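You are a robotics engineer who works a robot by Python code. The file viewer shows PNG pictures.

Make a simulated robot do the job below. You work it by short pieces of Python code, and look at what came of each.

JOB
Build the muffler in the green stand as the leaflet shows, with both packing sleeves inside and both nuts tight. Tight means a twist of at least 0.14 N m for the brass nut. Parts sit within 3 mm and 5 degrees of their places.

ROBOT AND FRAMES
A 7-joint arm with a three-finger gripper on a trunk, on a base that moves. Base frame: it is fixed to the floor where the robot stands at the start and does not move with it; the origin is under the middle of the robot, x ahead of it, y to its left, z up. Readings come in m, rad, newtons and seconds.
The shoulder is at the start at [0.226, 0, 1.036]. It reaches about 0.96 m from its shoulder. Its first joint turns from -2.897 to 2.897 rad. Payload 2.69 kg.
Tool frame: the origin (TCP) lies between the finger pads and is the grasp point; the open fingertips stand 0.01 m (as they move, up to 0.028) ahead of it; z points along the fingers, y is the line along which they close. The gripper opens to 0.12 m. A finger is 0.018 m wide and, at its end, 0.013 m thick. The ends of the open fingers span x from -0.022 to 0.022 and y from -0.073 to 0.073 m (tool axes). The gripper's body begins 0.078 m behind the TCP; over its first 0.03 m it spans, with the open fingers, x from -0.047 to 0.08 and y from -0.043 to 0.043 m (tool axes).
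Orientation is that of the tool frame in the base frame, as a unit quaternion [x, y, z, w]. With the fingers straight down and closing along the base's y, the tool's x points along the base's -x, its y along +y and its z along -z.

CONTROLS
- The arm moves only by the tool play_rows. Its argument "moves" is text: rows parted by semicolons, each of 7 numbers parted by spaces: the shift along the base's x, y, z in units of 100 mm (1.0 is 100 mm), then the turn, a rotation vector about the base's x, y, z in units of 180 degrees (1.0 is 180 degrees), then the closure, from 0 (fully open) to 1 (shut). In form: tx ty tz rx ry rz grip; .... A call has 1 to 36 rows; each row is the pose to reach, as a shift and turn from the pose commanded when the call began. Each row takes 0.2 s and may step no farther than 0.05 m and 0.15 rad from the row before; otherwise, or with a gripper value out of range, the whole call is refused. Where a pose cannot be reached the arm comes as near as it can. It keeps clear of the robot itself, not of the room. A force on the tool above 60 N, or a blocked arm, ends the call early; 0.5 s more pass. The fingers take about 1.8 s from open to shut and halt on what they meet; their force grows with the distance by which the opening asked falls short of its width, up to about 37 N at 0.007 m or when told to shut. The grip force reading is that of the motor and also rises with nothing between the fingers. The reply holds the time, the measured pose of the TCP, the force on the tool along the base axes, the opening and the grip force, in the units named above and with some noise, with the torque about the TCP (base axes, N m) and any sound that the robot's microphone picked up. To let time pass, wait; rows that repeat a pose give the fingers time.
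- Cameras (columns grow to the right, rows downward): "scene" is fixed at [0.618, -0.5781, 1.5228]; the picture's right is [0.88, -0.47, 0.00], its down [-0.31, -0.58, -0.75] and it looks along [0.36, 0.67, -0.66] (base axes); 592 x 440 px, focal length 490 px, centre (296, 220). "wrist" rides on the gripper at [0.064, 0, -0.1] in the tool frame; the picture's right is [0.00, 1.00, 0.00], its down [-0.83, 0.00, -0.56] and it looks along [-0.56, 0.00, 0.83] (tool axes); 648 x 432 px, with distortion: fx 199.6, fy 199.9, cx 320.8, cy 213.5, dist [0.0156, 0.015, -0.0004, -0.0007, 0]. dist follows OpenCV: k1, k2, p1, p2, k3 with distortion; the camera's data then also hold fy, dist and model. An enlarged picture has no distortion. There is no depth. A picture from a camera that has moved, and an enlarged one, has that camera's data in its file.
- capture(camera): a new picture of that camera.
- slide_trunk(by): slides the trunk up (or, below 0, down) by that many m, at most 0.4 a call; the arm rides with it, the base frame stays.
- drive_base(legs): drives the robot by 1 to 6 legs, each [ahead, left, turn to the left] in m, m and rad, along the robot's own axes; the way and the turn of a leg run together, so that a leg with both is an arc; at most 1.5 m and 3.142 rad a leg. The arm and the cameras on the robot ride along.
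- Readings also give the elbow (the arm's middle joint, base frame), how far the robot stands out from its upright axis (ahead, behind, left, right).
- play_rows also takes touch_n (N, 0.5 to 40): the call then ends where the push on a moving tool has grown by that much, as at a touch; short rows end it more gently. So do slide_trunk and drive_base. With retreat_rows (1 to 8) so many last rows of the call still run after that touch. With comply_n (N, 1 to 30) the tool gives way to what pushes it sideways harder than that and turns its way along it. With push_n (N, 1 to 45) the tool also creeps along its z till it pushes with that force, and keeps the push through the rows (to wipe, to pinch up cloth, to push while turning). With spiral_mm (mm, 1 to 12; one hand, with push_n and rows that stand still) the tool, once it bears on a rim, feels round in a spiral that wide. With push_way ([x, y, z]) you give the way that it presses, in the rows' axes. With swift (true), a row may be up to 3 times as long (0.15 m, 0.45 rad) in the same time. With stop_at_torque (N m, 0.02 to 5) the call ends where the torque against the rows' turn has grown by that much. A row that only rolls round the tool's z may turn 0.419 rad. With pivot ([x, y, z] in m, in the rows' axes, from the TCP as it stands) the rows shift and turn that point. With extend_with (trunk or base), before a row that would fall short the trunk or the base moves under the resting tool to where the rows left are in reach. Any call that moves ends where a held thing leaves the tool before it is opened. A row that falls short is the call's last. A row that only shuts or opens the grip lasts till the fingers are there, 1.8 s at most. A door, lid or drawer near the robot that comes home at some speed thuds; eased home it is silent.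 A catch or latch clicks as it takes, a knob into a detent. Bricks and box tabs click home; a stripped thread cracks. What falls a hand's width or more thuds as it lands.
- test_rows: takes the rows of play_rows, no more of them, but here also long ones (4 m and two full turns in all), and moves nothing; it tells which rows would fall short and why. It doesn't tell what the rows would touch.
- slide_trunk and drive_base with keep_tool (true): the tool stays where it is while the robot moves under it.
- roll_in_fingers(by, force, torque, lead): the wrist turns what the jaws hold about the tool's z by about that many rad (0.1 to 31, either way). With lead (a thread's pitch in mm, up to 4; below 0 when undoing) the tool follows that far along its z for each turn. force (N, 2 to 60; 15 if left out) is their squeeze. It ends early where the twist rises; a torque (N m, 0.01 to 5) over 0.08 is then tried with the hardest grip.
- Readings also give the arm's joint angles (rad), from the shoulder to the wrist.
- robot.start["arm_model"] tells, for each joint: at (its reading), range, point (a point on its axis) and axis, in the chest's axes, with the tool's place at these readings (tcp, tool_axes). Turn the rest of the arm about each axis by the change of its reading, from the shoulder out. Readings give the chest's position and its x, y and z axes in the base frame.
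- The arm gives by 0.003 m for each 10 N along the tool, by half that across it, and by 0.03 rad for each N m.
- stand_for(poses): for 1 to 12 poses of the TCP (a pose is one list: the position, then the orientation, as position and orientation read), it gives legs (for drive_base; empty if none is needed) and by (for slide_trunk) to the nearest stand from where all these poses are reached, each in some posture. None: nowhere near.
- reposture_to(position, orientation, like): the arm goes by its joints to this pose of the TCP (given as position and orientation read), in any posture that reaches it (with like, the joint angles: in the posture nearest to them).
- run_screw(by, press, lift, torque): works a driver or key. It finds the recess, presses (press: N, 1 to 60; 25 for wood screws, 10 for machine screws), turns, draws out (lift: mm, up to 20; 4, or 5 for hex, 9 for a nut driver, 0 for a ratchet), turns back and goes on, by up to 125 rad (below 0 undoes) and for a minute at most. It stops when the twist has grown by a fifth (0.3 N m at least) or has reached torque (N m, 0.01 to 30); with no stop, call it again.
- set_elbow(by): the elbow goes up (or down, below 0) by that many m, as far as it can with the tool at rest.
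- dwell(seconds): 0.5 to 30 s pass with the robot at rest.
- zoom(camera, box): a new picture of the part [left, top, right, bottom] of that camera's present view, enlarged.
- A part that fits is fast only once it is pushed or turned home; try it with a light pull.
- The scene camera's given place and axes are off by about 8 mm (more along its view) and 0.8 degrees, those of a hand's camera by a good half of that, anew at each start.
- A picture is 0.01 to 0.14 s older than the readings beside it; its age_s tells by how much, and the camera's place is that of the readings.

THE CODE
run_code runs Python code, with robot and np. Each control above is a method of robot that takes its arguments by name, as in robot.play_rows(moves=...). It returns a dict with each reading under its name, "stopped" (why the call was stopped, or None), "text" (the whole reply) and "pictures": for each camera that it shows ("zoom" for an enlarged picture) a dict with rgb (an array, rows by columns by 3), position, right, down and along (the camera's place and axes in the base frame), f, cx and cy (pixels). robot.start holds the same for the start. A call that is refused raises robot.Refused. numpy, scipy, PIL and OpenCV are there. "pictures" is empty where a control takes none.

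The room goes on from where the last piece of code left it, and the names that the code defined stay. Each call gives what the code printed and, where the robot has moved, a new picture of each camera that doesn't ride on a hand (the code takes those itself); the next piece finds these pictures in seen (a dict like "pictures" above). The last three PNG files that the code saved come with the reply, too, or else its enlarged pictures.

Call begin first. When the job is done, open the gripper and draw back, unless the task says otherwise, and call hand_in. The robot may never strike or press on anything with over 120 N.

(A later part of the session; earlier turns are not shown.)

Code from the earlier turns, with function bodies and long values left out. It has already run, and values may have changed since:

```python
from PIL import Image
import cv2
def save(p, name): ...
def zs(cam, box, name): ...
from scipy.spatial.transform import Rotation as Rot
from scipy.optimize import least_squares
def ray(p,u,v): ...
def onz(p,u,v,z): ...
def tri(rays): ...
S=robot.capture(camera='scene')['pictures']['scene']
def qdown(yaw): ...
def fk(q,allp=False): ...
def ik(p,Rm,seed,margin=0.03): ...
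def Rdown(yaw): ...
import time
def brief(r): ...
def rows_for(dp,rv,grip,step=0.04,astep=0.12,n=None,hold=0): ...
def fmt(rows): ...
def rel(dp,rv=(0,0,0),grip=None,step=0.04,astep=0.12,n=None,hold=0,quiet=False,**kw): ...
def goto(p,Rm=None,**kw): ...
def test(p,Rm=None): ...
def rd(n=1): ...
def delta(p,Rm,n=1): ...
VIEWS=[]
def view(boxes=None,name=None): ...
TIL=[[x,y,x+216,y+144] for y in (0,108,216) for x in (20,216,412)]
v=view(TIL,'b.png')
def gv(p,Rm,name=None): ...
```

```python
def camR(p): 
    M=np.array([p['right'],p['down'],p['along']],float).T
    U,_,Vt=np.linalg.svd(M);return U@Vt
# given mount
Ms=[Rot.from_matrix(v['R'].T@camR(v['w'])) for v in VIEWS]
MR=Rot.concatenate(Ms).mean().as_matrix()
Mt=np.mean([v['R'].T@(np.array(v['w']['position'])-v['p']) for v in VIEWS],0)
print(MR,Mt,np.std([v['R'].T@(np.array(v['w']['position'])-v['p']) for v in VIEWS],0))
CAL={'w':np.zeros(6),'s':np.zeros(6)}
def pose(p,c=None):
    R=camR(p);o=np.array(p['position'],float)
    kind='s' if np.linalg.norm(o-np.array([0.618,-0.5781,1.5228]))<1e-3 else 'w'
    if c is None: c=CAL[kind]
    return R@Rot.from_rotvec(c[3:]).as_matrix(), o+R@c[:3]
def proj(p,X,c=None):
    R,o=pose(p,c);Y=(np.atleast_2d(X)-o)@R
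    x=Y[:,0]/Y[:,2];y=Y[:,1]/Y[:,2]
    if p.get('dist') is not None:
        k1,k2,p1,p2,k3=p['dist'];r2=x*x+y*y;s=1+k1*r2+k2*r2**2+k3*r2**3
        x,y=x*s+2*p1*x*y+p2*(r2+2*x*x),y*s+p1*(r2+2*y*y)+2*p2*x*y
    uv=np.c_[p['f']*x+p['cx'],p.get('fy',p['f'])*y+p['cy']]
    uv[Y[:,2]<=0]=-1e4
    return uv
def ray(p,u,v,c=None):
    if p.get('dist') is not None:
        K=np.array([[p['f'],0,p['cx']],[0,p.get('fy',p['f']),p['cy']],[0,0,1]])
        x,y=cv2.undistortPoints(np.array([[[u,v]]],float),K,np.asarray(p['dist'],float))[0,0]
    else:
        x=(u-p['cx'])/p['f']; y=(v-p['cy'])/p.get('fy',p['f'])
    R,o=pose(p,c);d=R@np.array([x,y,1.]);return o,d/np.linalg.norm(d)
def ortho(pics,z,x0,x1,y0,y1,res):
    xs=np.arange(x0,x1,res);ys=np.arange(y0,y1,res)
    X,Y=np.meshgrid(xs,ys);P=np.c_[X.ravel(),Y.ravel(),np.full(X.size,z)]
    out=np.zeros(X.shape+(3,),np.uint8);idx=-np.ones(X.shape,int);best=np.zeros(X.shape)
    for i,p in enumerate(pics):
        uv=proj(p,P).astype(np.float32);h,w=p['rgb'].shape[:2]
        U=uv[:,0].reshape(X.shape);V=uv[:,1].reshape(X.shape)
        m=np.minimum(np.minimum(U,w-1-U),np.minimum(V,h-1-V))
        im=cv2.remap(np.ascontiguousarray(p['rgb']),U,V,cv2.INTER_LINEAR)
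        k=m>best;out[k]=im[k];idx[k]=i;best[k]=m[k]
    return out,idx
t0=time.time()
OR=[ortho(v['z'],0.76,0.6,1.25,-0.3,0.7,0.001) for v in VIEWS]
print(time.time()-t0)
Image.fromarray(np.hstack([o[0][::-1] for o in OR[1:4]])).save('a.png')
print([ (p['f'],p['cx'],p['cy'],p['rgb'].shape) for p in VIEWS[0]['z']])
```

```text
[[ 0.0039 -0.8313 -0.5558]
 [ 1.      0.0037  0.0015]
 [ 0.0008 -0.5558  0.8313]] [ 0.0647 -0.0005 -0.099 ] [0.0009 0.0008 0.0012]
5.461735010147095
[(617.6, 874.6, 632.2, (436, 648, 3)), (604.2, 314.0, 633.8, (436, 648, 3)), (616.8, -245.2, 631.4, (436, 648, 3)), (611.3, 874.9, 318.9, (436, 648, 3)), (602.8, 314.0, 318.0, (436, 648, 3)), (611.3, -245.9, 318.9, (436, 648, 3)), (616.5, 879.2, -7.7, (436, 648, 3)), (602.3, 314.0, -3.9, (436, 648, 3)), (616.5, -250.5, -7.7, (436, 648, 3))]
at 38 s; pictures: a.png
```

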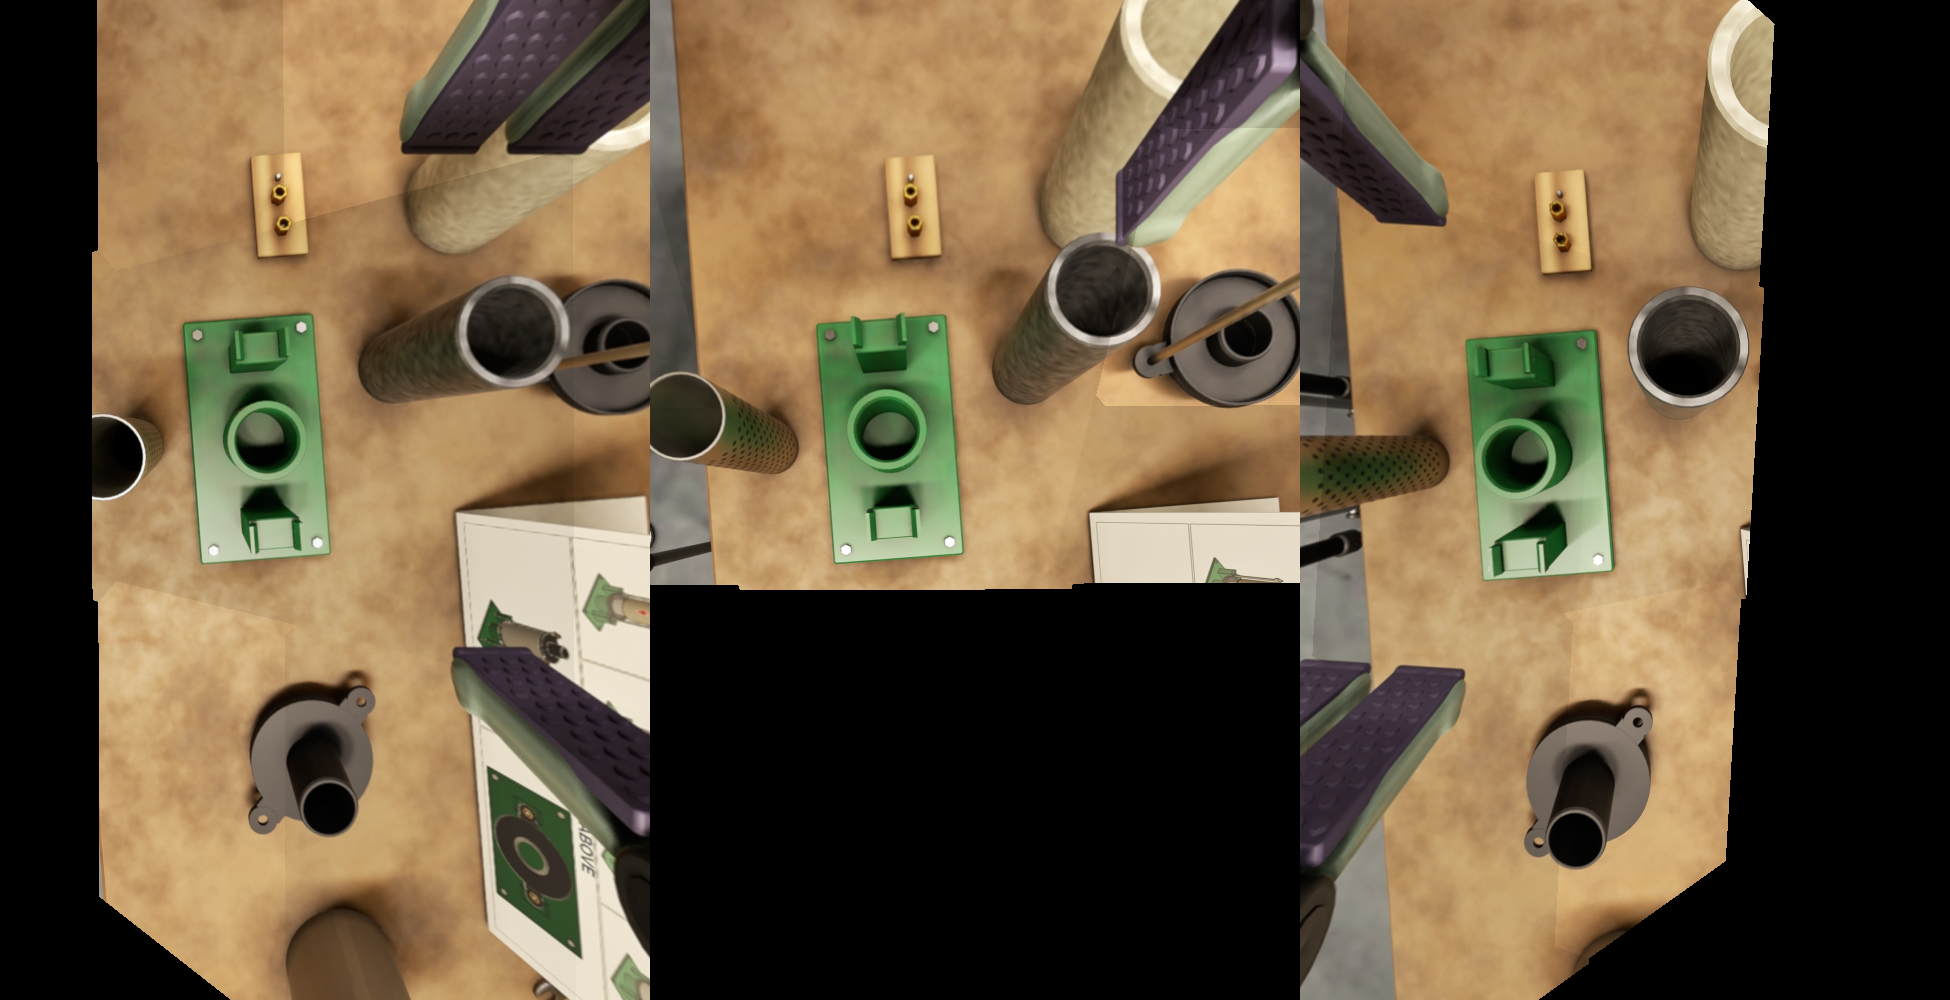

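```python
A=np.vstack([np.c_[v['R'],np.eye(3)[:,:2]] for v in VIEWS]);b=np.concatenate([np.array(v['w']['position'])-v['p'] for v in VIEWS])
s=np.linalg.lstsq(A,b,rcond=None)[0];print(s);print(((A@s-b).reshape(-1,3)*1000).round(2))
def prep(o):
    im,idx=o
    hsv=cv2.cvtColor(im,cv2.COLOR_RGB2HSV)
    m=(hsv[...,0]>8)&(hsv[...,0]<21)&(hsv[...,1]>60)&(hsv[...,2]>100)&(idx>=0)
    g=np.log(im.astype(np.float32).mean(2)+5)
    out=np.zeros_like(g)
    for i in np.unique(idx[idx>=0]):
        k=(m&(idx==i)).astype(np.float32)
        bl=cv2.GaussianBlur(g*k,(0,0),8)/(cv2.GaussianBlur(k,(0,0),8)+1e-6)
        sm=cv2.GaussianBlur(g*k,(0,0),1.2)/(cv2.GaussianBlur(k,(0,0),1.2)+1e-6)
        out+= (sm-bl)*k
    return out,cv2.erode(m.astype(np.uint8),np.ones((5,5),np.uint8))
def matches(OR,PICS,z,x0,y0,res,sr=24,h=20):
    PP=[prep(o) for o in OR];M=[]
    H,Wd=PP[0][0].shape
    for a in range(len(OR)):
      for b in range(a+1,len(OR)):
        for y in range(h+sr,H-h-sr-1,40):
          for x in range(h+sr,Wd-h-sr-1,40):
            if PP[a][1][y-h:y+h+1,x-h:x+h+1].mean()<1 or PP[b][1][y-h:y+h+1,x-h:x+h+1].mean()<0.8: continue
            c=cv2.matchTemplate(PP[b][0][y-h-sr:y+h+sr+1,x-h-sr:x+h+sr+1],PP[a][0][y-h:y+h+1,x-h:x+h+1],cv2.TM_CCOEFF_NORMED)
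            j,i=np.unravel_index(c.argmax(),c.shape)
            if c[j,i]<0.85 or min(i,j)==0 or max(i,j)==2*sr: continue
            dx=0.5*(c[j,i-1]-c[j,i+1])/(c[j,i-1]-2*c[j,i]+c[j,i+1]);dy=0.5*(c[j-1,i]-c[j+1,i])/(c[j-1,i]-2*c[j,i]+c[j+1,i])
            xb,yb=x+i-sr+dx,y+j-sr+dy
            ds=[]
            for k,(xx,yy) in ((a,(x,y)),(b,(xb,yb))):
                R,o=pose(PICS[k]);d=R.T@(np.array([x0+xx*res,y0+yy*res,z])-o);ds.append(d/np.linalg.norm(d))
            M.append((a,b,ds[0],ds[1]))
    return M
t0=time.time();MM=matches(OR,[v['w'] for v in VIEWS],0.76,0.6,-0.3,0.001);print(len(MM),time.time()-t0)
ia=np.array([m[0] for m in MM]);ib=np.array([m[1] for m in MM]);da=np.array([m[2] for m in MM]);db=np.array([m[3] for m in MM])
def resid(x):
    Rs,os_=zip(*[pose(v['w'],x[:6]) for v in VIEWS]);Rs=np.array(Rs);os_=np.array(os_)
    def hit(i,d):
        D=np.einsum('nij,nj->ni',Rs[i],d);return os_[i]+D*((x[6]-os_[i][:,2])/D[:,2])[:,None]
    return ((hit(ia,da)-hit(ib,db))[:,:2]).ravel()*1000
s=least_squares(resid,np.r_[np.zeros(6),0.76],loss='soft_l1',f_scale=0.3,x_scale=0.001)
e=s.fun.reshape(-1,2);print(s.x,np.median(np.abs(e)),np.percentile(np.abs(e),90))
for k in range(len(VIEWS)):
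    ee=np.r_[e[ia==k],-e[ib==k]];print(k,len(ee),np.median(ee,0))
```

```text
[ 0.0646 -0.0002 -0.099   0.0002 -0.0006]
[[ 1.31  1.03  1.3 ]
 [-0.49 -1.08 -0.9 ]
 [ 0.83 -0.46  0.42]
 [ 0.29 -0.56 -1.7 ]
 [-0.33  0.57 -0.98]
 [-0.84  0.18  1.17]
 [-0.4   0.34 -0.44]
 [ 0.6  -1.04 -0.74]
 [-0.96  1.03  1.85]]
1101 4.7080771923065186
[-0.0062  0.0079 -0.0289 -0.0048 -0.0031 -0.0032  0.7846] 0.6096615410010175 1.4944995129241525
0 246 [-0.0147 -0.2992]
1 362 [0.389  0.5427]
2 239 [-0.5798  0.436 ]
3 276 [-0.4202 -0.34  ]
4 202 [0.0928 0.0247]
5 239 [ 1.2734 -0.3604]
6 174 [ 0.1388 -0.9784]
7 232 [-0.2227  0.0275]
8 232 [-0.3937  0.4741]
at 38 s; pictures: none, as the robot has not moved
```

```python
def mk(mode):
    def resid(x):
        Rs=[];os_=[]
        for k,v in enumerate(VIEWS):
            Rg=camR(v['w']);og=np.array(v['w']['position'])
            Rt=v['R']@MR; ot=v['p']+v['R']@Mt
            R=Rg if mode[0]=='c' else Rt
            o=og if mode[1]=='c' else ot
            Rs.append(R@Rot.from_rotvec(x[3:6]).as_matrix());os_.append(o+R@x[:3])
        Rs=np.array(Rs);os_=np.array(os_)
        def hit(i,d):
            D=np.einsum('nij,nj->ni',Rs[i],d);return os_[i]+D*((x[6]-os_[i][:,2])/D[:,2])[:,None]
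        return np.r_[((hit(ia,da)-hit(ib,db))[:,:2]).ravel()*1000,(MR@x[:3])[2]*1e4]
    return resid
for mode in ['cc','ct','tc','tt']:
    s=least_squares(mk(mode),np.r_[np.zeros(6),0.76],loss='soft_l1',f_scale=0.3,x_scale=0.001)
    e=s.fun[:-1].reshape(-1,2);print(mode,s.x,np.median(np.abs(e)),np.percentile(np.abs(e),90))
for v in VIEWS:
    print(Rot.from_matrix(camR(v['w'])@(v['R']@MR).T).as_rotvec()*1000,(np.array(v['w']['position'])-v['p']-v['R']@Mt)*1000)
```

```text
cc [-0.0062 -0.0078 -0.0052 -0.0048 -0.003  -0.0034  0.7561] 0.6206830968254196 1.4871917063848163
ct [-0.0059 -0.0063 -0.0042 -0.0023 -0.0009 -0.007   0.7581] 0.4959225168713055 1.3038890199364772
tc [-0.0059 -0.0079 -0.0053 -0.0042 -0.0052 -0.0017  0.7544] 0.7863441612948052 2.3239115956939957
tt [-0.0055 -0.006  -0.004  -0.0007 -0.0031 -0.0057  0.7562] 0.654527394862145 1.593367349352748
[ 1.086  -1.4948 -0.1936] [-0.9828 -1.3771 -1.3038]
[-2.3865  0.4548  0.4318] [0.8167 0.7386 0.8972]
[-0.4976  0.7858  0.144 ] [-0.8701 -0.0045 -0.4203]
[0.3315 0.7141 0.0519] [-0.2206 -0.2606  1.6962]
[ 1.3391  0.4485 -0.3779] [ 0.2769 -1.2492  0.9738]
[0.0211 2.041  0.5716] [ 0.7945 -0.6438 -1.1683]
[-2.1886 -1.3277  0.5072] [ 0.5196 -0.6678  0.437 ]
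[ 0.8944 -0.3564  0.0811] [-0.2817  0.7008  0.7373]
[ 2.227   1.1158 -1.2193] [ 1.4115 -1.5118 -1.8458]
at 38 s; pictures: none, as the robot has not moved
```

```python
nV=len(VIEWS)
def poses_from(x):
    Rs=[];os_=[]
    for k,v in enumerate(VIEWS):
        R=camR(v['w']);o=np.array(v['w']['position']);d=x[7+6*k:13+6*k]
        Rs.append(Rot.from_rotvec(d[3:]).as_matrix()@R@Rot.from_rotvec(x[3:6]).as_matrix());os_.append(o+R@x[:3]+d[:3])
    return np.array(Rs),np.array(os_)
def resid(x):
    Rs,os_=poses_from(x)
    def hit(i,d):
        D=np.einsum('nij,nj->ni',Rs[i],d);return os_[i]+D*((x[6]-os_[i][:,2])/D[:,2])[:,None]
    return np.r_[((hit(ia,da)-hit(ib,db))[:,:2]).ravel()*1000,(MR@x[:3])[2]*1e4,x[7:]*200]
s=least_squares(resid,np.r_[np.zeros(6),0.756,np.zeros(6*nV)],loss='soft_l1',f_scale=0.3,x_scale=0.001)
e=s.fun[:2*len(MM)];print(s.x[:7],np.median(np.abs(e)),np.percentile(np.abs(e),90))
print('true - cam');print((s.x[7:].reshape(-1,6)*1000).round(2))
Rs,os_=poses_from(s.x)
mt=np.mean([v['R'].T@(os_[k]-v['p']) for k,v in enumerate(VIEWS)],0);print(mt)
mr=Rot.from_matrix([v['R'].T@Rs[k] for k,v in enumerate(VIEWS)]).mean().as_matrix();print(mr)
print('true - tcp')
for k,v in enumerate(VIEWS): print(((os_[k]-v['p']-v['R']@mt)*1000).round(2),(Rot.from_matrix(Rs[k]@(v['R']@mr).T).as_rotvec()*1000).round(2))
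```

```text
[-0.0067  0.0471  0.0315 -0.0033  0.0604 -0.0972  1.0048] 0.04937069941218786 0.16311415506495847
true - cam
[[ -0.41 192.   -43.49  -1.22   0.5    0.41]
 [-15.26   0.71 -53.88   0.12   0.07  -0.65]
 [  0.38 -19.23 -39.46  -0.4    0.14   0.32]
 [ -7.37  -1.93 -21.98   0.88   0.25  -0.46]
 [ -0.2    0.56  23.99  -0.18   0.01   0.13]
 [  1.07  27.35  32.72  -0.16   0.13  -0.04]
 [  1.04 -17.47  31.55   1.21   0.73  -0.53]
 [  2.92 -21.18  29.76   0.21  -0.36   0.44]
 [  0.13  90.78   0.    -0.36  -0.16   0.31]]
[ 0.0158  0.0184 -0.0945]
[[ 0.1179 -0.8235 -0.5549]
 [ 0.993   0.1005  0.0619]
 [ 0.0048 -0.5583  0.8296]]
true - tcp
[  6.05 165.16 -40.19] [-0.11 -0.98  0.22]
[ -6.8  -23.92 -48.52] [-2.25  0.54 -0.21]
[ 24.88 -11.55 -35.36] [-0.91  0.94  0.48]
[-13.69  23.62 -15.72] [ 1.2   0.95 -0.4 ]
[12.45 22.77 29.68] [ 1.13  0.46 -0.24]
[27.25 34.29 36.02] [-0.15  2.19  0.54]
[ 24.93 -30.63  36.48] [-0.98 -0.57 -0.01]
[ 10.4  -45.83  35.06] [ 1.12 -0.71  0.53]
[-9.05 64.87  2.43] [ 1.89  0.95 -0.91]
at 38 s; pictures: none, as the robot has not moved
```

```python
def rob(e,s): return np.sign(e)*np.sqrt(2*s*s*(np.sqrt(1+(e/s)**2)-1))
def resid(x):
    Rs,os_=poses_from(x)
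    def hit(i,d):
        D=np.einsum('nij,nj->ni',Rs[i],d);return os_[i]+D*((x[6]-os_[i][:,2])/D[:,2])[:,None]
    sc=0.39/(os_[:,2].mean()-x[6])
    return np.r_[rob(((hit(ia,da)-hit(ib,db))[:,:2]).ravel()*1000*sc,0.2)/0.2,(MR@x[:3])[2]*1e4,x[7:]*1000]
s=least_squares(resid,np.r_[np.zeros(6),0.756,np.zeros(6*nV)],x_scale=0.001)
e=s.fun[:2*len(MM)]*.2;print(s.x[:7],np.median(np.abs(e)),np.percentile(np.abs(e),90))
print('true - cam');print((s.x[7:].reshape(-1,6)*1000).round(2))
Rs,os_=poses_from(s.x)
mt=np.mean([v['R'].T@(os_[k]-v['p']) for k,v in enumerate(VIEWS)],0);print(mt)
mr=Rot.from_matrix([v['R'].T@Rs[k] for k,v in enumerate(VIEWS)]).mean().as_matrix();print(mr)
print('true - tcp')
for k,v in enumerate(VIEWS): print(((os_[k]-v['p']-v['R']@mt)*1000).round(2),(Rot.from_matrix(Rs[k]@(v['R']@mr).T).as_rotvec()*1000).round(2))
```

```text
[-0.0065 -0.0073 -0.0049 -0.0031 -0.002  -0.0039  0.7552] 0.132981448519992 0.35521338121563445
true - cam
[[ 0.45  0.38  1.14 -1.49  0.61  0.34]
 [-0.2  -0.37 -0.33  0.09  0.05 -0.63]
 [ 0.67 -0.46  1.08 -0.37  0.07  0.35]
 [ 0.25 -0.24 -0.99  1.18  0.12 -0.48]
 [-0.37  0.59 -0.7  -0.54 -0.41  0.14]
 [-0.69 -0.3   0.82  0.11  0.78 -0.05]
 [-0.03  0.54 -0.5   0.98  0.97 -0.45]
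 [ 0.26 -0.52 -1.31  0.57 -0.25  0.5 ]
 [-0.34  0.36  0.8  -0.93 -0.67  0.28]]
[ 0.0734 -0.007  -0.099 ]
[[ 0.006  -0.8296 -0.5583]
 [ 1.      0.0076 -0.0005]
 [ 0.0047 -0.5583  0.8296]]
true - tcp
[-0.54 -1.   -0.19] [-0.41 -0.89  0.15]
[0.62 0.36 0.59] [-2.3   0.51 -0.2 ]
[-0.19 -0.46  0.66] [-0.86  0.85  0.49]
[ 0.04 -0.49  0.7 ] [ 1.52  0.83 -0.43]
[-0.09 -0.66  0.26] [ 0.8   0.04 -0.23]
[ 0.11 -0.94 -0.37] [0.13 2.82 0.52]
[ 0.49 -0.14 -0.04] [-1.21 -0.36  0.06]
[-0.03  0.17 -0.58] [ 1.46 -0.61  0.58]
[ 1.07 -1.14 -1.03] [ 1.29  0.45 -0.94]
at 38 s; pictures: none, as the robot has not moved
```

```python
def Rtilt(yaw,tilt):
    # tilt>0: fingers lean along the yaw heading (away from the camera side)
    return Rot.from_euler('z',yaw).as_matrix()@Rot.from_euler('y',-tilt).as_matrix()@Rdown(0)
gv([0.85,0.15,1.06],Rdown(0))
gv([0.98,0.22,1.08],Rtilt(0.3,-0.35),'a.png')
gv([0.80,0.27,1.04],Rtilt(0.0,0.30))
gv([0.88,0.22,1.04],Rtilt(1.57,-0.45),'b.png')
gv([1.03,0.33,1.10],Rtilt(1.57,-0.2),'c.png')
```

```text
[0.8505 0.1497 1.0587] [-1.011, 2.023, 1.096, 2.014, 0.953, 1.754, 1.958] [0.691, 0.4625, 1.2091]
[0.9822 0.2214 1.0788] [-0.764, 2.049, 1.47, 1.257, 0.841, 2.012, 2.166] [0.7497, 0.4066, 1.2011]
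[0.7988 0.2687 1.0395] [-1.552, 1.857, 0.859, 2.386, 1.1, 1.641, 2.142] [0.532, 0.5501, 1.1618]
[0.8798 0.2207 1.0413] [-1.361, 1.897, 1.182, 1.977, 0.778, 1.461, 0.817] [0.598, 0.5375, 1.1648]
[1.0305 0.3323 1.1009] [-0.981, 2.012, 1.346, 1.203, 1.018, 1.843, 1.164] [0.7012, 0.4623, 1.1966]
at 55 s; pictures: scene, a.png, b.png, c.png
```

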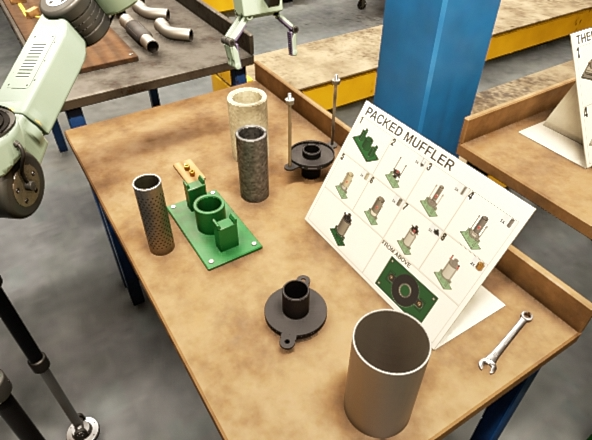

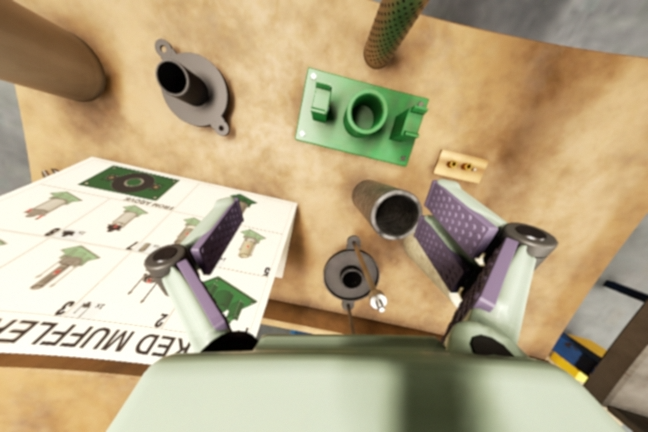

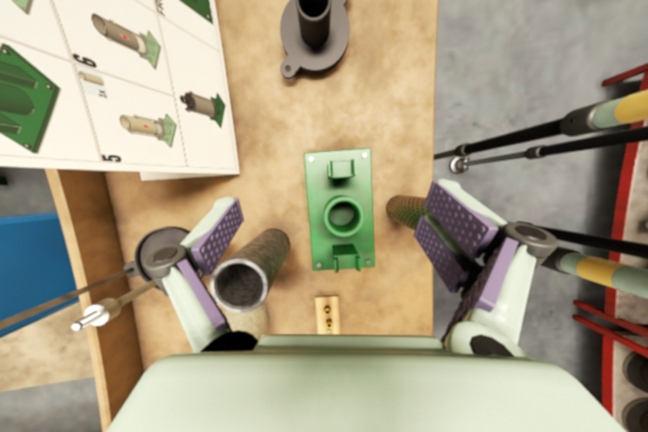

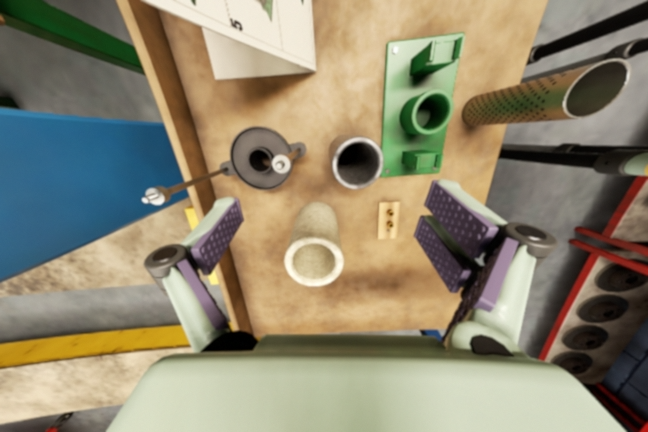

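```python
CAL['w']=s.x[:6].copy();ZT=0.7552
SZ=[robot.zoom(camera='scene',box=[x,y,x+200,y+150])['pictures']['zoom'] for y in (70,180,290) for x in (60,220)]
OR=[ortho(v['z'],ZT,0.6,1.25,-0.3,0.7,0.001) for v in VIEWS]+[ortho(SZ,ZT,0.6,1.25,-0.3,0.7,0.001)]
MM=matches(OR,[v['w'] for v in VIEWS]+[S],ZT,0.6,-0.3,0.001);print(len(MM))
ia=np.array([m[0] for m in MM]);ib=np.array([m[1] for m in MM]);da=np.array([m[2] for m in MM]);db=np.array([m[3] for m in MM])
nV=len(VIEWS);print((ib==nV).sum())
def fused(v):
    Rg=camR(v['w']);og=np.array(v['w']['position'])
    R=Rot.from_matrix([Rg,Rg,v['R']@MR]).mean().as_matrix()
    return R,0.35*og+0.65*(v['p']+v['R']@Mt)
FU=[fused(v) for v in VIEWS]
def poses_from(x):
    Rs=[];os_=[]
    for k,(R,o) in enumerate(FU):
        d=x[13+6*k:19+6*k]
        Rs.append(Rot.from_rotvec(d[3:]).as_matrix()@R@Rot.from_rotvec(x[3:6]).as_matrix());os_.append(o+R@x[:3]+d[:3])
    R,o=pose(S,x[7:13]);Rs.append(R);os_.append(o)
    return np.array(Rs),np.array(os_)
def resid(x):
    Rs,os_=poses_from(x)
    def hit(i,d):
        D=np.einsum('nij,nj->ni',Rs[i],d);return os_[i]+D*((x[6]-os_[i][:,2])/D[:,2])[:,None]
    sc=0.39/(os_[:-1,2].mean()-x[6])
    return np.r_[rob(((hit(ia,da)-hit(ib,db))[:,:2]).ravel()*1000*sc,0.2)/0.3,x[:3]/0.006,x[7:13]/0.012,x[13:]*np.tile([1700]*3+[1200]*3,nV)]
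s=least_squares(resid,np.r_[CAL['w'],ZT,np.zeros(6+6*nV)],x_scale=0.001)
e=s.fun[:2*len(MM)]*.3;print(s.x[:7],s.x[7:13],np.median(np.abs(e)),np.percentile(np.abs(e),90))
print(np.sqrt(np.diag(np.linalg.inv(s.jac.T@s.jac)))[:13])
print((s.x[13:].reshape(-1,6)*1000).round(2))
print('mount',Mt+MR@s.x[:3]);BA=s
zs('wrist',[140,160,300,280],'a.png');zs('wrist',[400,160,560,300],'b.png')
```

```text
3591
411
[-0.0061 -0.0043 -0.009  -0.0029 -0.0033 -0.0021  0.7609] [ 0.0022  0.002   0.0129 -0.001  -0.0009 -0.0077] 0.13750250643262169 0.3584798256233341
[0.0002 0.0005 0.0009 0.0002 0.0006 0.0009 0.001  0.0009 0.0008 0.0017
 0.0002 0.0008 0.0007]
[[-0.75 -0.15  0.23 -1.04  0.11  0.49]
 [ 0.19  0.1   0.12 -0.74 -0.2  -0.31]
 [ 0.46 -0.42  0.68 -0.31  0.6   0.29]
 [ 0.22 -0.19  0.13  1.4   0.43 -0.4 ]
 [ 0.1   0.18  0.   -0.33  0.03  0.18]
 [-0.08 -0.45  0.17  0.05  1.49  0.28]
 [ 0.43  0.1  -0.15  0.33  0.14 -0.05]
 [ 0.19 -0.02 -0.77  0.74 -0.41  0.67]
 [ 0.11 -0.21 -0.44 -0.56 -0.66  0.02]
 [ 0.28  0.61 -0.3  -0.27 -0.01  0.08]
 [-0.74 -0.53 -0.06 -0.03 -0.79 -0.1 ]
 [ 0.17 -0.14  0.39  0.09  0.95  0.36]
 [-0.55  0.72  0.02 -0.35 -0.77 -0.31]
 [-0.04  0.38  0.   -1.02  0.43 -0.88]]
mount [ 0.0732 -0.0066 -0.1041]
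at 55 s; pictures: a.png, b.png
```

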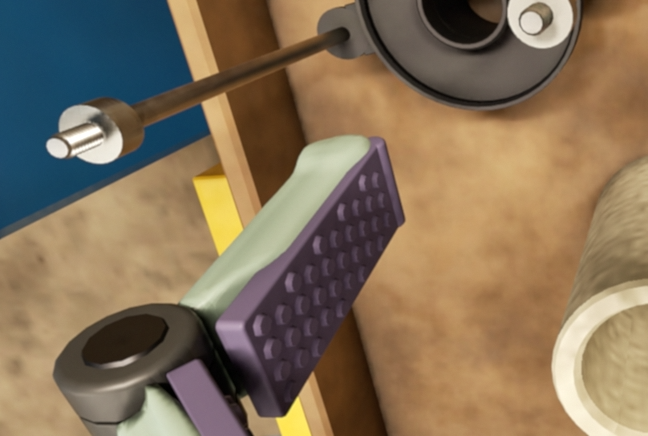

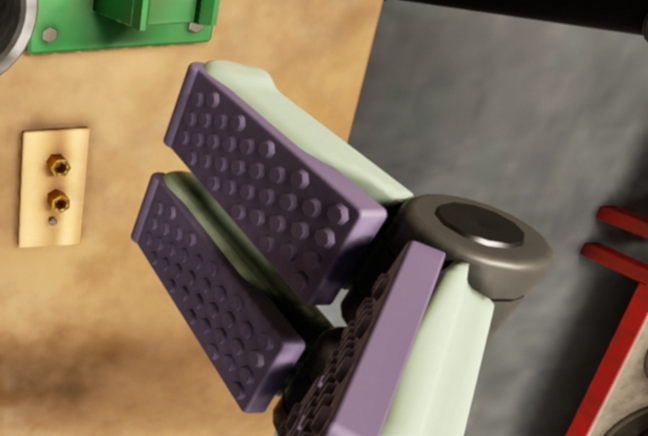

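```python
CAL['w']=BA.x[:6].copy();CAL['s']=BA.x[7:13].copy();ZT=BA.x[6]
MT=Mt+MR@CAL['w'][:3];MRR=MR@Rot.from_rotvec(CAL['w'][3:]).as_matrix()
Rs,os_=poses_from(BA.x)
for k,v in enumerate(VIEWS):
    for p in v['z']+[v['w']]: p['RC']=Rs[k];p['OC']=os_[k]
_pose0=pose
def pose(p,c=None):
    if 'RC' in p: return p['RC'],p['OC']
    return _pose0(p,c)
def stamp(v,p):
    R,o=fused(v);p['RC']=R@Rot.from_rotvec(CAL['w'][3:]).as_matrix();p['OC']=o+R@CAL['w'][:3]
    v['Rt']=p['RC']@MRR.T; v['pt']=p['OC']-v['Rt']@MT
    return p
def view(boxes=None,name=None):
    pc,Rc,rs=rd(1)
    w=robot.capture(camera='wrist')['pictures']['wrist']
    v=dict(p=pc,R=Rc,w=w,q=rs[0]['joint angles'],z=[],r=rs[0]);stamp(v,w)
    for b in (boxes or []):
        v['z'].append(stamp(v,robot.zoom(camera='wrist',box=[int(x) for x in b])['pictures']['zoom']))
    VIEWS.append(v)
    if name: save(w,name)
    return v
def wz(v,box,name=None):
    p=stamp(v,robot.zoom(camera='wrist',box=[int(x) for x in box])['pictures']['zoom']);v['z'].append(p)
    if name: save(p,name)
    return p
def boxat(p,X,w):
    u,vv=proj(p,X)[0];H,Wd=p['rgb'].shape[:2];h=w*H/Wd
    l=int(np.clip(u-w/2,0,Wd-w));t=int(np.clip(vv-h/2,0,H-h));return [l,t,int(l+w),int(t+h)]
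def wzat(v,X,w=108,name=None): return wz(v,boxat(v['w'],X,w),name)
def szat(X,w=100,name=None):
    p=robot.zoom(camera='scene',box=boxat(S,X,w))['pictures']['zoom']
    if name: save(p,name)
    return p
def toolpic(p):
    q=dict(p);q['RC']=MRR;q['OC']=MT;return q
v=view()
pa=wz(v,[140,160,300,280]);pb=wz(v,[400,160,560,300])
print(proj(toolpic(pa),np.array([[.009,-.06,.01],[-.009,-.06,.01]])))
print(proj(toolpic(pb),np.array([[.022,.06,.01],[.004,.06,.01],[-.004,.06,.01],[-.022,.06,.01]])))
def ony(p,u,vv,y):
    o,d=ray(p,u,vv);return o+d*(y-o[1])/d[1]
for uv in [(385,141),(404,222),(247,325),(284,415)]: print(ony(toolpic(pa),*uv,-0.06))
for uv in [(192,64),(164,141),(154,175),(131,236),(362,212),(311,303)]: print(ony(toolpic(pb),*uv,0.06))
```

```text
[[387.7508 134.8106]
 [408.5672 216.4364]]
[[181.5305  61.1241]
 [155.5278 139.3338]
 [145.1896 170.4287]
 [124.2142 233.5175]]
[ 0.0087 -0.06    0.0084]
[-0.0086 -0.06    0.0076]
[ 0.0102 -0.06   -0.0394]
[-0.0057 -0.06   -0.0401]
[0.0231 0.06   0.0063]
[0.0055 0.06   0.0068]
[-0.0026  0.06    0.0062]
[-0.0202  0.06    0.007 ]
[ 0.0239  0.06   -0.0405]
[ 0.0079  0.06   -0.0408]
at 56 s; pictures: scene, 254_zoom.png, 255_zoom.png
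```

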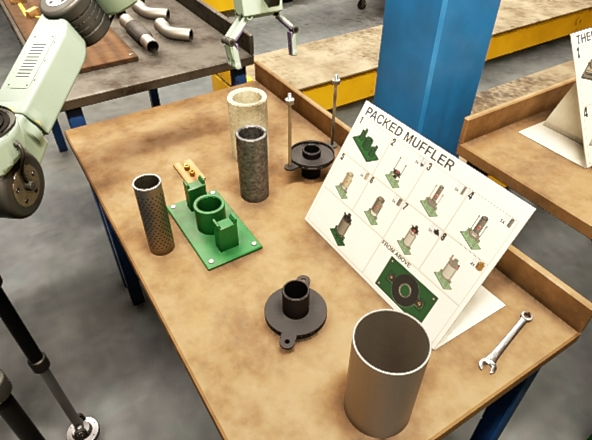

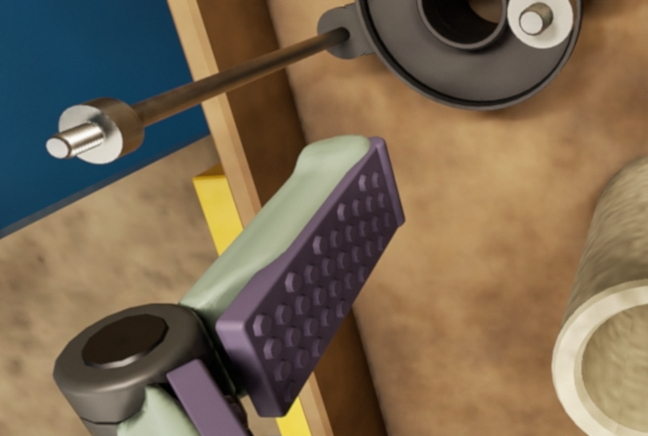

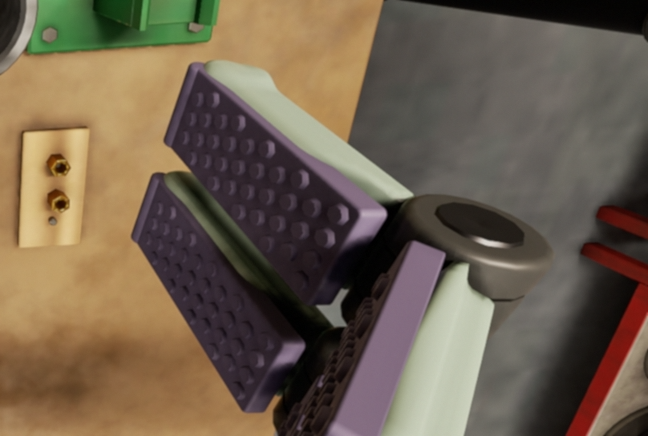

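```python
vL=v
pL=wz(v,[200,110,320,200],'a.png')
wz(v,[130,130,310,250],'b.png')
szat([1.13,0.35,0.80],70,'c.png');
```

```text
at 56 s; pictures: a.png, b.png, c.png
```

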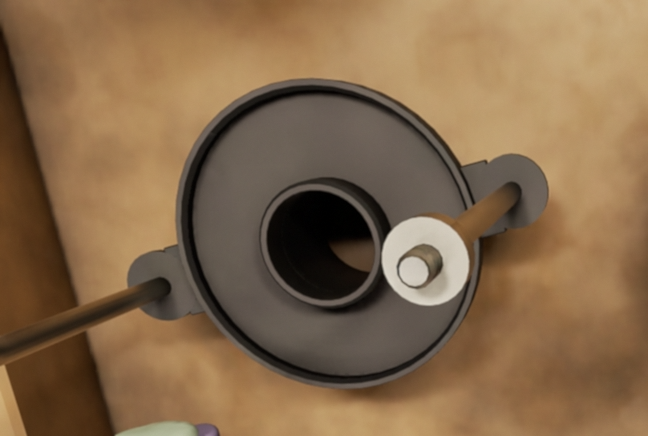

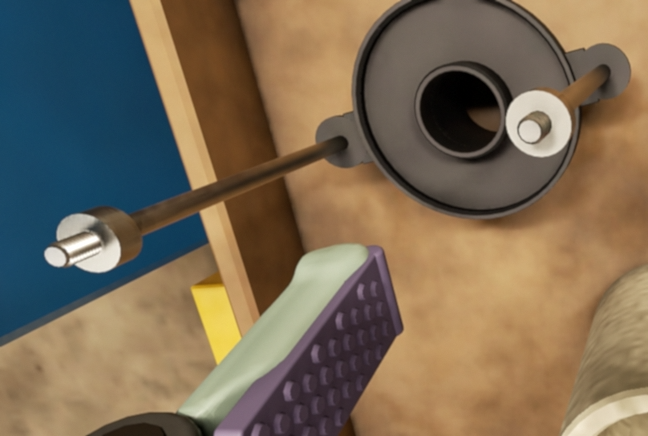

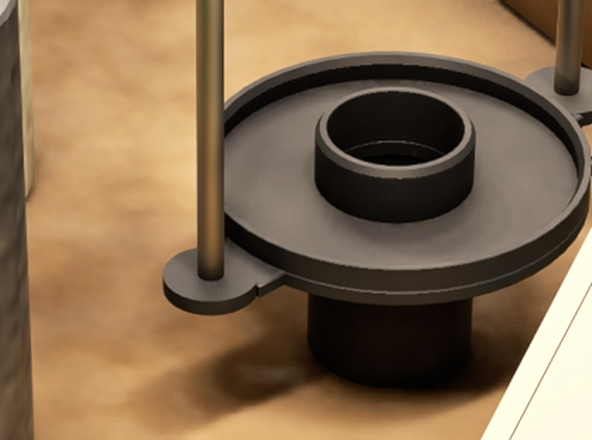

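```python
pL2=v['z'][-1]
sL=szat([1.13,0.35,0.80],70);sL2=robot.zoom(camera='scene',box=[265,65,365,190])['pictures']['zoom']
def T(*a):
    x,e=tri([ray(p,u,vv) for p,u,vv in a]);print(x,(np.array(e)*1000).round(1));return x
tipA=T((pL,413,271),(sL2,207,102))
tipB=T((pL2,57,256),(sL2,371,34))
colA=T((pL,425,261),(sL2,207,121))
colB=T((pL2,89,243),(sL2,370,52))
footA=T((pL,511,192),(sL,211,274))
footB=T((pL,159,288),(sL,567,90))
spig=T((pL,322,245),(sL,395,128))
def circ(c,r,n=180,Rm=None):
    a=np.linspace(0,2*np.pi,n,endpoint=False);P=r*np.c_[np.cos(a),np.sin(a),0*a]
    if Rm is not None: P=P@Rm.T
    return np.array(c)+P
def draw(p,curves,name=None,sc=2):
    im=cv2.resize(np.ascontiguousarray(p['rgb']),None,fx=sc,fy=sc,interpolation=cv2.INTER_CUBIC)
    cols=[(255,0,0),(0,255,255),(255,255,0),(255,0,255),(0,255,0),(0,100,255)]
    for i,C in enumerate(curves):
        uv=(proj(p,C)+PO)*sc+(sc-1)/2
        for u,vv in uv:
            if abs(u)<1e4 and abs(vv)<1e4: cv2.circle(im,(int(round(u)),int(round(vv))),1,cols[i%6],-1)
    if name: Image.fromarray(im).save(name)
    return im
PO=0.0
def fitpts(obs,x0,fixz=None):
    # obs: list of (pic, [(u,v),...]) on one level circle
    def f(x):
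        z=x[2] if fixz is None else fixz
        return np.array([np.linalg.norm(onz(p,u,vv,z)[:2]-x[:2])-x[3] for p,L in obs for u,vv in L]+[1e-4*(x[2]-x0[2])])
    s=least_squares(f,x0,x_scale=0.001);print(s.x,'rms mm',1000*np.sqrt(np.mean(s.fun**2)));return s.x
rimL=fitpts([(pL,[(315,79),(177,220),(340,388),(482,245),(215,122),(428,121),(222,338),(440,345)]),(sL,[(397,52),(300,68),(500,66),(590,155),(400,268),(300,246),(520,243)])],[1.13,0.35,0.82,0.053])
spL=fitpts([(pL,[(261,245),(383,247),(322,309),(320,183)]),(sL,[(316,135),(475,133),(395,177)])],[1.13,0.35,0.82,0.02])
```

```text
[1.0799 0.314  1.0131] [0.1 0.1]
[1.2232 0.3518 1.0127] [0. 0.]
[1.0798 0.3139 1.0002] [0.1 0.1]
[1.2233 0.3518 0.9999] [0.1 0.1]
[1.0801 0.3144 0.8198] [0.1 0.1]
[1.2246 0.353  0.8188] [0.3 0.3]
[1.1509 0.3326 0.8383] [0.3 0.3]
[1.1512 0.3325 0.8289 0.0584] rms mm 1.4941077736189776
[1.1518 0.3339 0.8356 0.0236] rms mm 0.2546247046218972
at 56 s; pictures: 260_zoom.png, 261_zoom.png
```

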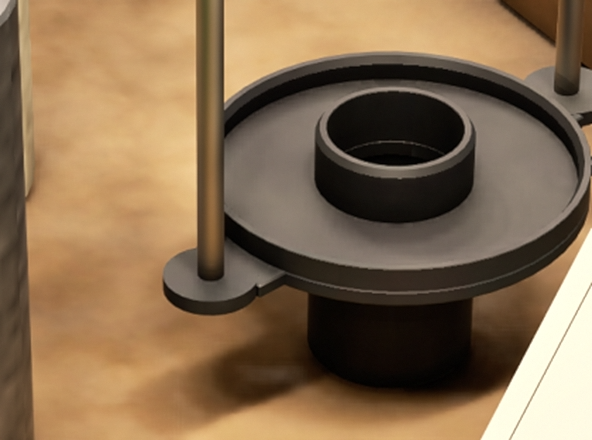

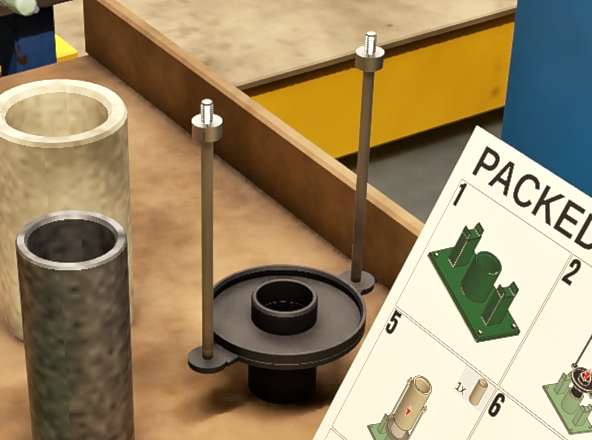

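```python
from scipy.ndimage import map_coordinates, gaussian_filter
def edgefit(pics,x0,rng=(0.003,0.0015,0.001),pol=0,fixz=None,fixr=None,n=120,thr=4,verbose=True,Rm=None,arc=None):
    x=np.array(x0,float)
    Rm=np.eye(3) if Rm is None else Rm
    for p in pics:
        if 'g' not in p: p['g']=np.stack([gaussian_filter(p['rgb'][...,c].astype(float),0.8) for c in range(3)])
    a=np.linspace(0,2*np.pi,n,endpoint=False) if arc is None else np.linspace(*arc,n)
    U=np.c_[np.cos(a),np.sin(a),0*a]@Rm.T;nz=Rm[:,2]
    for w in rng:
        O=[];D=[]
        ds=np.linspace(-w,w,41)
        for p in pics:
            P=(x[:3]+U[:,None,:]*(x[3]+ds)[None,:,None]).reshape(-1,3)
            uv=proj(p,P).reshape(n,41,2);H,Wd=p['rgb'].shape[:2]
            ok=(uv[...,0].min(1)>2)&(uv[...,1].min(1)>2)&(uv[...,0].max(1)<Wd-3)&(uv[...,1].max(1)<H-3)
            I=np.stack([map_coordinates(p['g'][c],[uv[...,1],uv[...,0]],order=1) for c in range(3)])
            step=np.linalg.norm(uv[:,1]-uv[:,0],axis=1)[:,None]+1e-9
            G=np.gradient(I,axis=2)/step
            Gm=np.linalg.norm(G,axis=0)/np.sqrt(3)
            if pol: Gm=Gm*(np.sign(G.mean(0))==pol)
            k=Gm.argmax(1);R,o=pose(p)
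            for i in np.where(ok&(k>0)&(k<40)&(Gm.max(1)>thr))[0]:
                d=P.reshape(n,41,3)[i,k[i]]-o;O.append(o);D.append(d)
        O=np.array(O);D=np.array(D)
        def f(y):
            c=y[:3].copy()
            if fixz is not None: c[2]=fixz
            r=y[3] if fixr is None else fixr
            Hh=O+D*(((c-O)@nz)/(D@nz))[:,None]
            return np.r_[(np.linalg.norm(Hh-c,axis=1)-r)*1000,0.01*(y[2]-x[2]),0.01*(y[3]-x[3])]
        s=least_squares(f,x,loss='cauchy',f_scale=0.25,x_scale=0.001);x=s.x
        if fixz is not None: x[2]=fixz
        if fixr is not None: x[3]=fixr
    if verbose: print(x,'n',len(O),'med',np.median(np.abs(s.fun)).round(2))
    return x
ALL=[p for v in VIEWS[:14] for p in v['z'][:9]]
def vis(X,pics):
    out=[]
    for p in pics:
        u,vv=proj(p,X)[0];H,Wd=p['rgb'].shape[:2]
        if 40<u<Wd-40 and 40<vv<H-40: out.append(p)
    return out
sS=robot.zoom(camera='scene',box=[160,150,270,275])['pictures']['zoom']
sT=robot.zoom(camera='scene',box=[200,80,300,160])['pictures']['zoom']
for n,c in dict(ring=[0.856,0.267,0.82],dark=[0.99,0.333,0.935],light=[1.055,0.5,0.935],core=[0.73,0.26,0.935]).items(): print(n,len(vis(c,ALL)))
W13=VIEWS[13]['w'];W2=VIEWS[2]['w'];W3=VIEWS[3]['w']
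c_ring=T((W2,331,115),(S,210,204),(W3,337,159))
c_dark=T((W13,357,163),(S,251,133),(W3,267,56))
c_light=T((W13,314,262),(S,247,96))
c_core=T((W2,436,122),(S,148,182),(W3,347,255))
```

```text
ring 20
dark 15
light 8
core 11
[0.8519 0.2514 0.8304] [2.1 2.1 2.8]
[0.9885 0.322  0.936 ] [1.  2.4 3.2]
[1.0476 0.4841 0.9391] [0.5 0.5]
[0.7302 0.2427 0.9397] [1.7 1.5 1. ]
at 56 s; pictures: 262_zoom.png, 263_zoom.png
```

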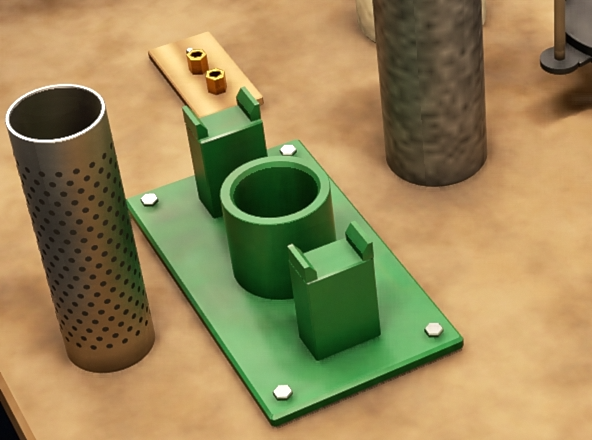

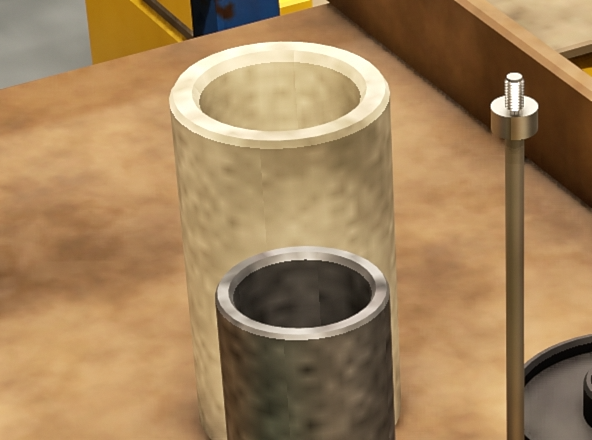

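```python
RG=(0.003,0.002,0.0012,0.001)
print('ring in');ring_i=edgefit(vis(c_ring,ALL)+[sS],[*c_ring,0.026],RG,pol=1)
print('ring out');ring_o=edgefit(vis(c_ring,ALL)+[sS],[*ring_i[:3],0.033],RG,pol=-1)
print('dark');dark_i=edgefit(vis(c_dark,ALL)+[sT],[*c_dark,0.028],RG,pol=1);dark_o=edgefit(vis(c_dark,ALL)+[sT],[*dark_i[:3],0.035],RG)
print('light');light_i=edgefit(vis(c_light,ALL)+[sT],[*c_light,0.037],RG,pol=1);light_o=edgefit(vis(c_light,ALL)+[sT],[*light_i[:3],0.05],RG,pol=-1)
print('core');core_i=edgefit(vis(c_core,ALL)+[sS],[*c_core,0.0245],RG,pol=1);core_o=edgefit(vis(c_core,ALL)+[sS],[*core_i[:3],0.026],RG[1:],pol=-1)
cc=lambda x,n=60: circ(x[:3],x[3],n)
draw(sS,[cc(ring_i),cc(ring_o),cc(core_i),cc(core_o),circ([*core_o[:2],ZT],core_o[3],60),circ([*dark_o[:2],ZT],dark_o[3],60)],'a.png')
draw(sT,[cc(dark_i),cc(dark_o),cc(light_i),cc(light_o)],'b.png');
```

```text
ring in
[0.8483 0.2523 0.834  0.0279] n 2088 med 0.1
ring out
[0.8483 0.2525 0.8334 0.0336] n 1821 med 0.15
dark
[0.9864 0.3232 0.937  0.0299] n 1617 med 0.15
[0.9864 0.3232 0.9369 0.0346] n 1566 med 0.16
light
[1.0482 0.4858 0.936  0.0363] n 451 med 0.33
[1.0484 0.4885 0.9339 0.0506] n 569 med 0.2
core
[0.7291 0.2447 0.939  0.0251] n 765 med 0.14
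[0.729  0.2447 0.9388 0.0269] n 744 med 0.14
at 56 s; pictures: a.png, b.png
```

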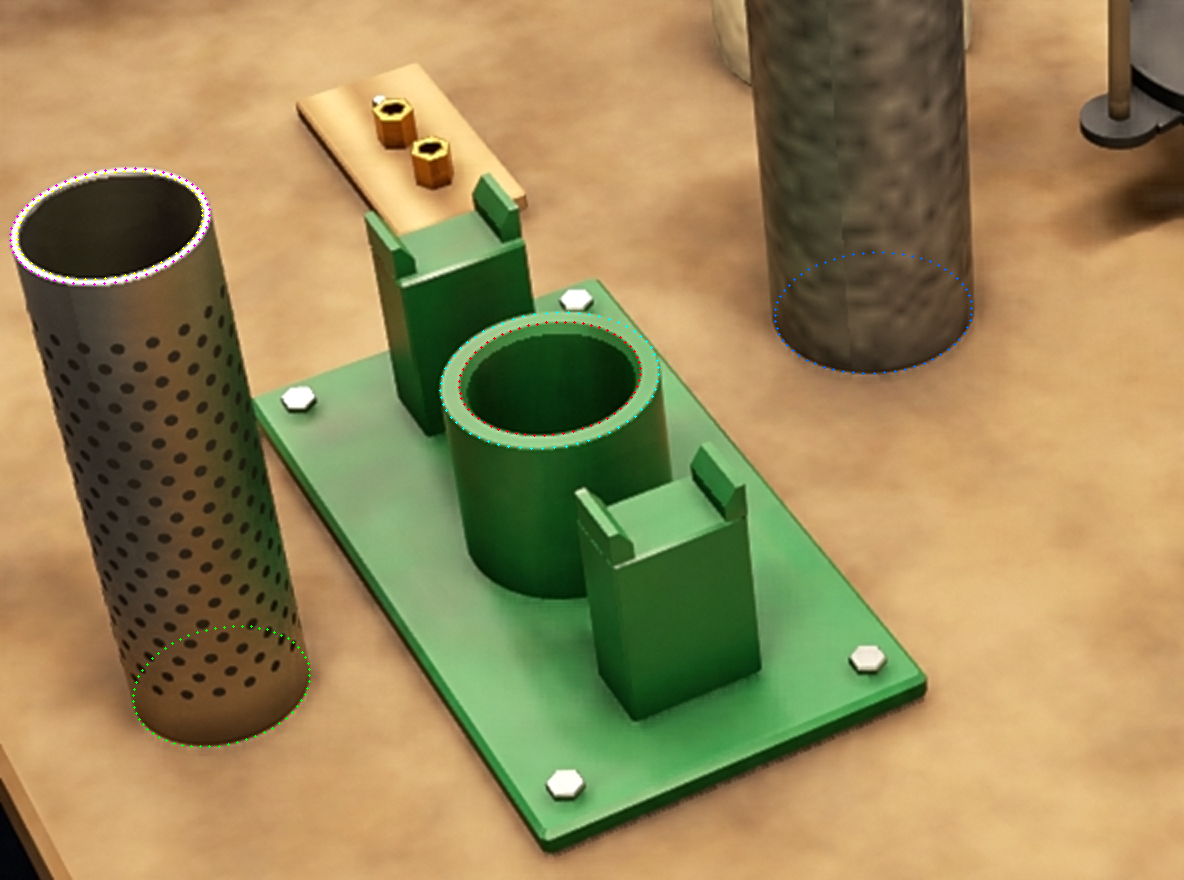

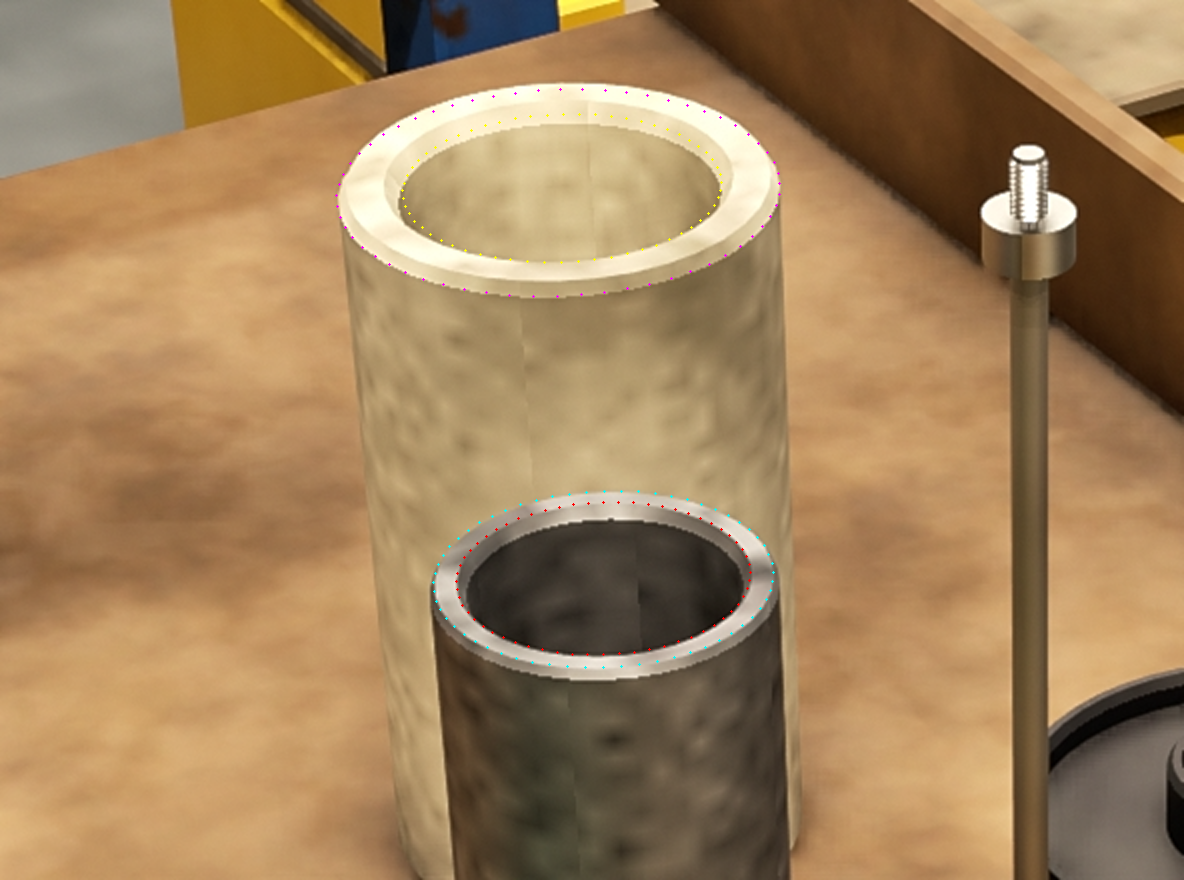

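```python
goto([0.90,0.0,1.05],Rdown(np.radians(62)),quiet=True)
ims=[];FT=[]
for g in [0.0,0.25,0.5,0.75,0.92]:
    r=rel([0,0,0],grip=g,n=1,hold=1,quiet=True)
    v=view();p=szat(v['pt']+[0,0,0.06],200)
    FT.append((g,v['r']['finger_gap'],v,p));print(g,v['r']['finger_gap'],v['r']['grip_force'])
    gp=v['r']['finger_gap']/2
    cur=[v['pt']+np.array([[x,sy*gp,z] for z in (0.01,0.02,0.03) for x in (-0.009,0.009) for sy in (-1,)])@v['Rt'].T,
         v['pt']+np.array([[0,sy*0.0645,-z] for z in np.arange(0,0.2,0.005) for sy in (-1,1)])@v['Rt'].T]
    ims.append(draw(p,cur))
Image.fromarray(ims[0]).save('a.png');Image.fromarray(ims[2]).save('b.png');Image.fromarray(ims[4]).save('c.png')
```

```text
0.0 0.1199 0.0
0.25 0.0903 0.0
0.5 0.0601 0.1
0.75 0.0298 0.1
0.92 0.0095 0.0
at 66 s; pictures: scene, a.png, b.png, c.png
```

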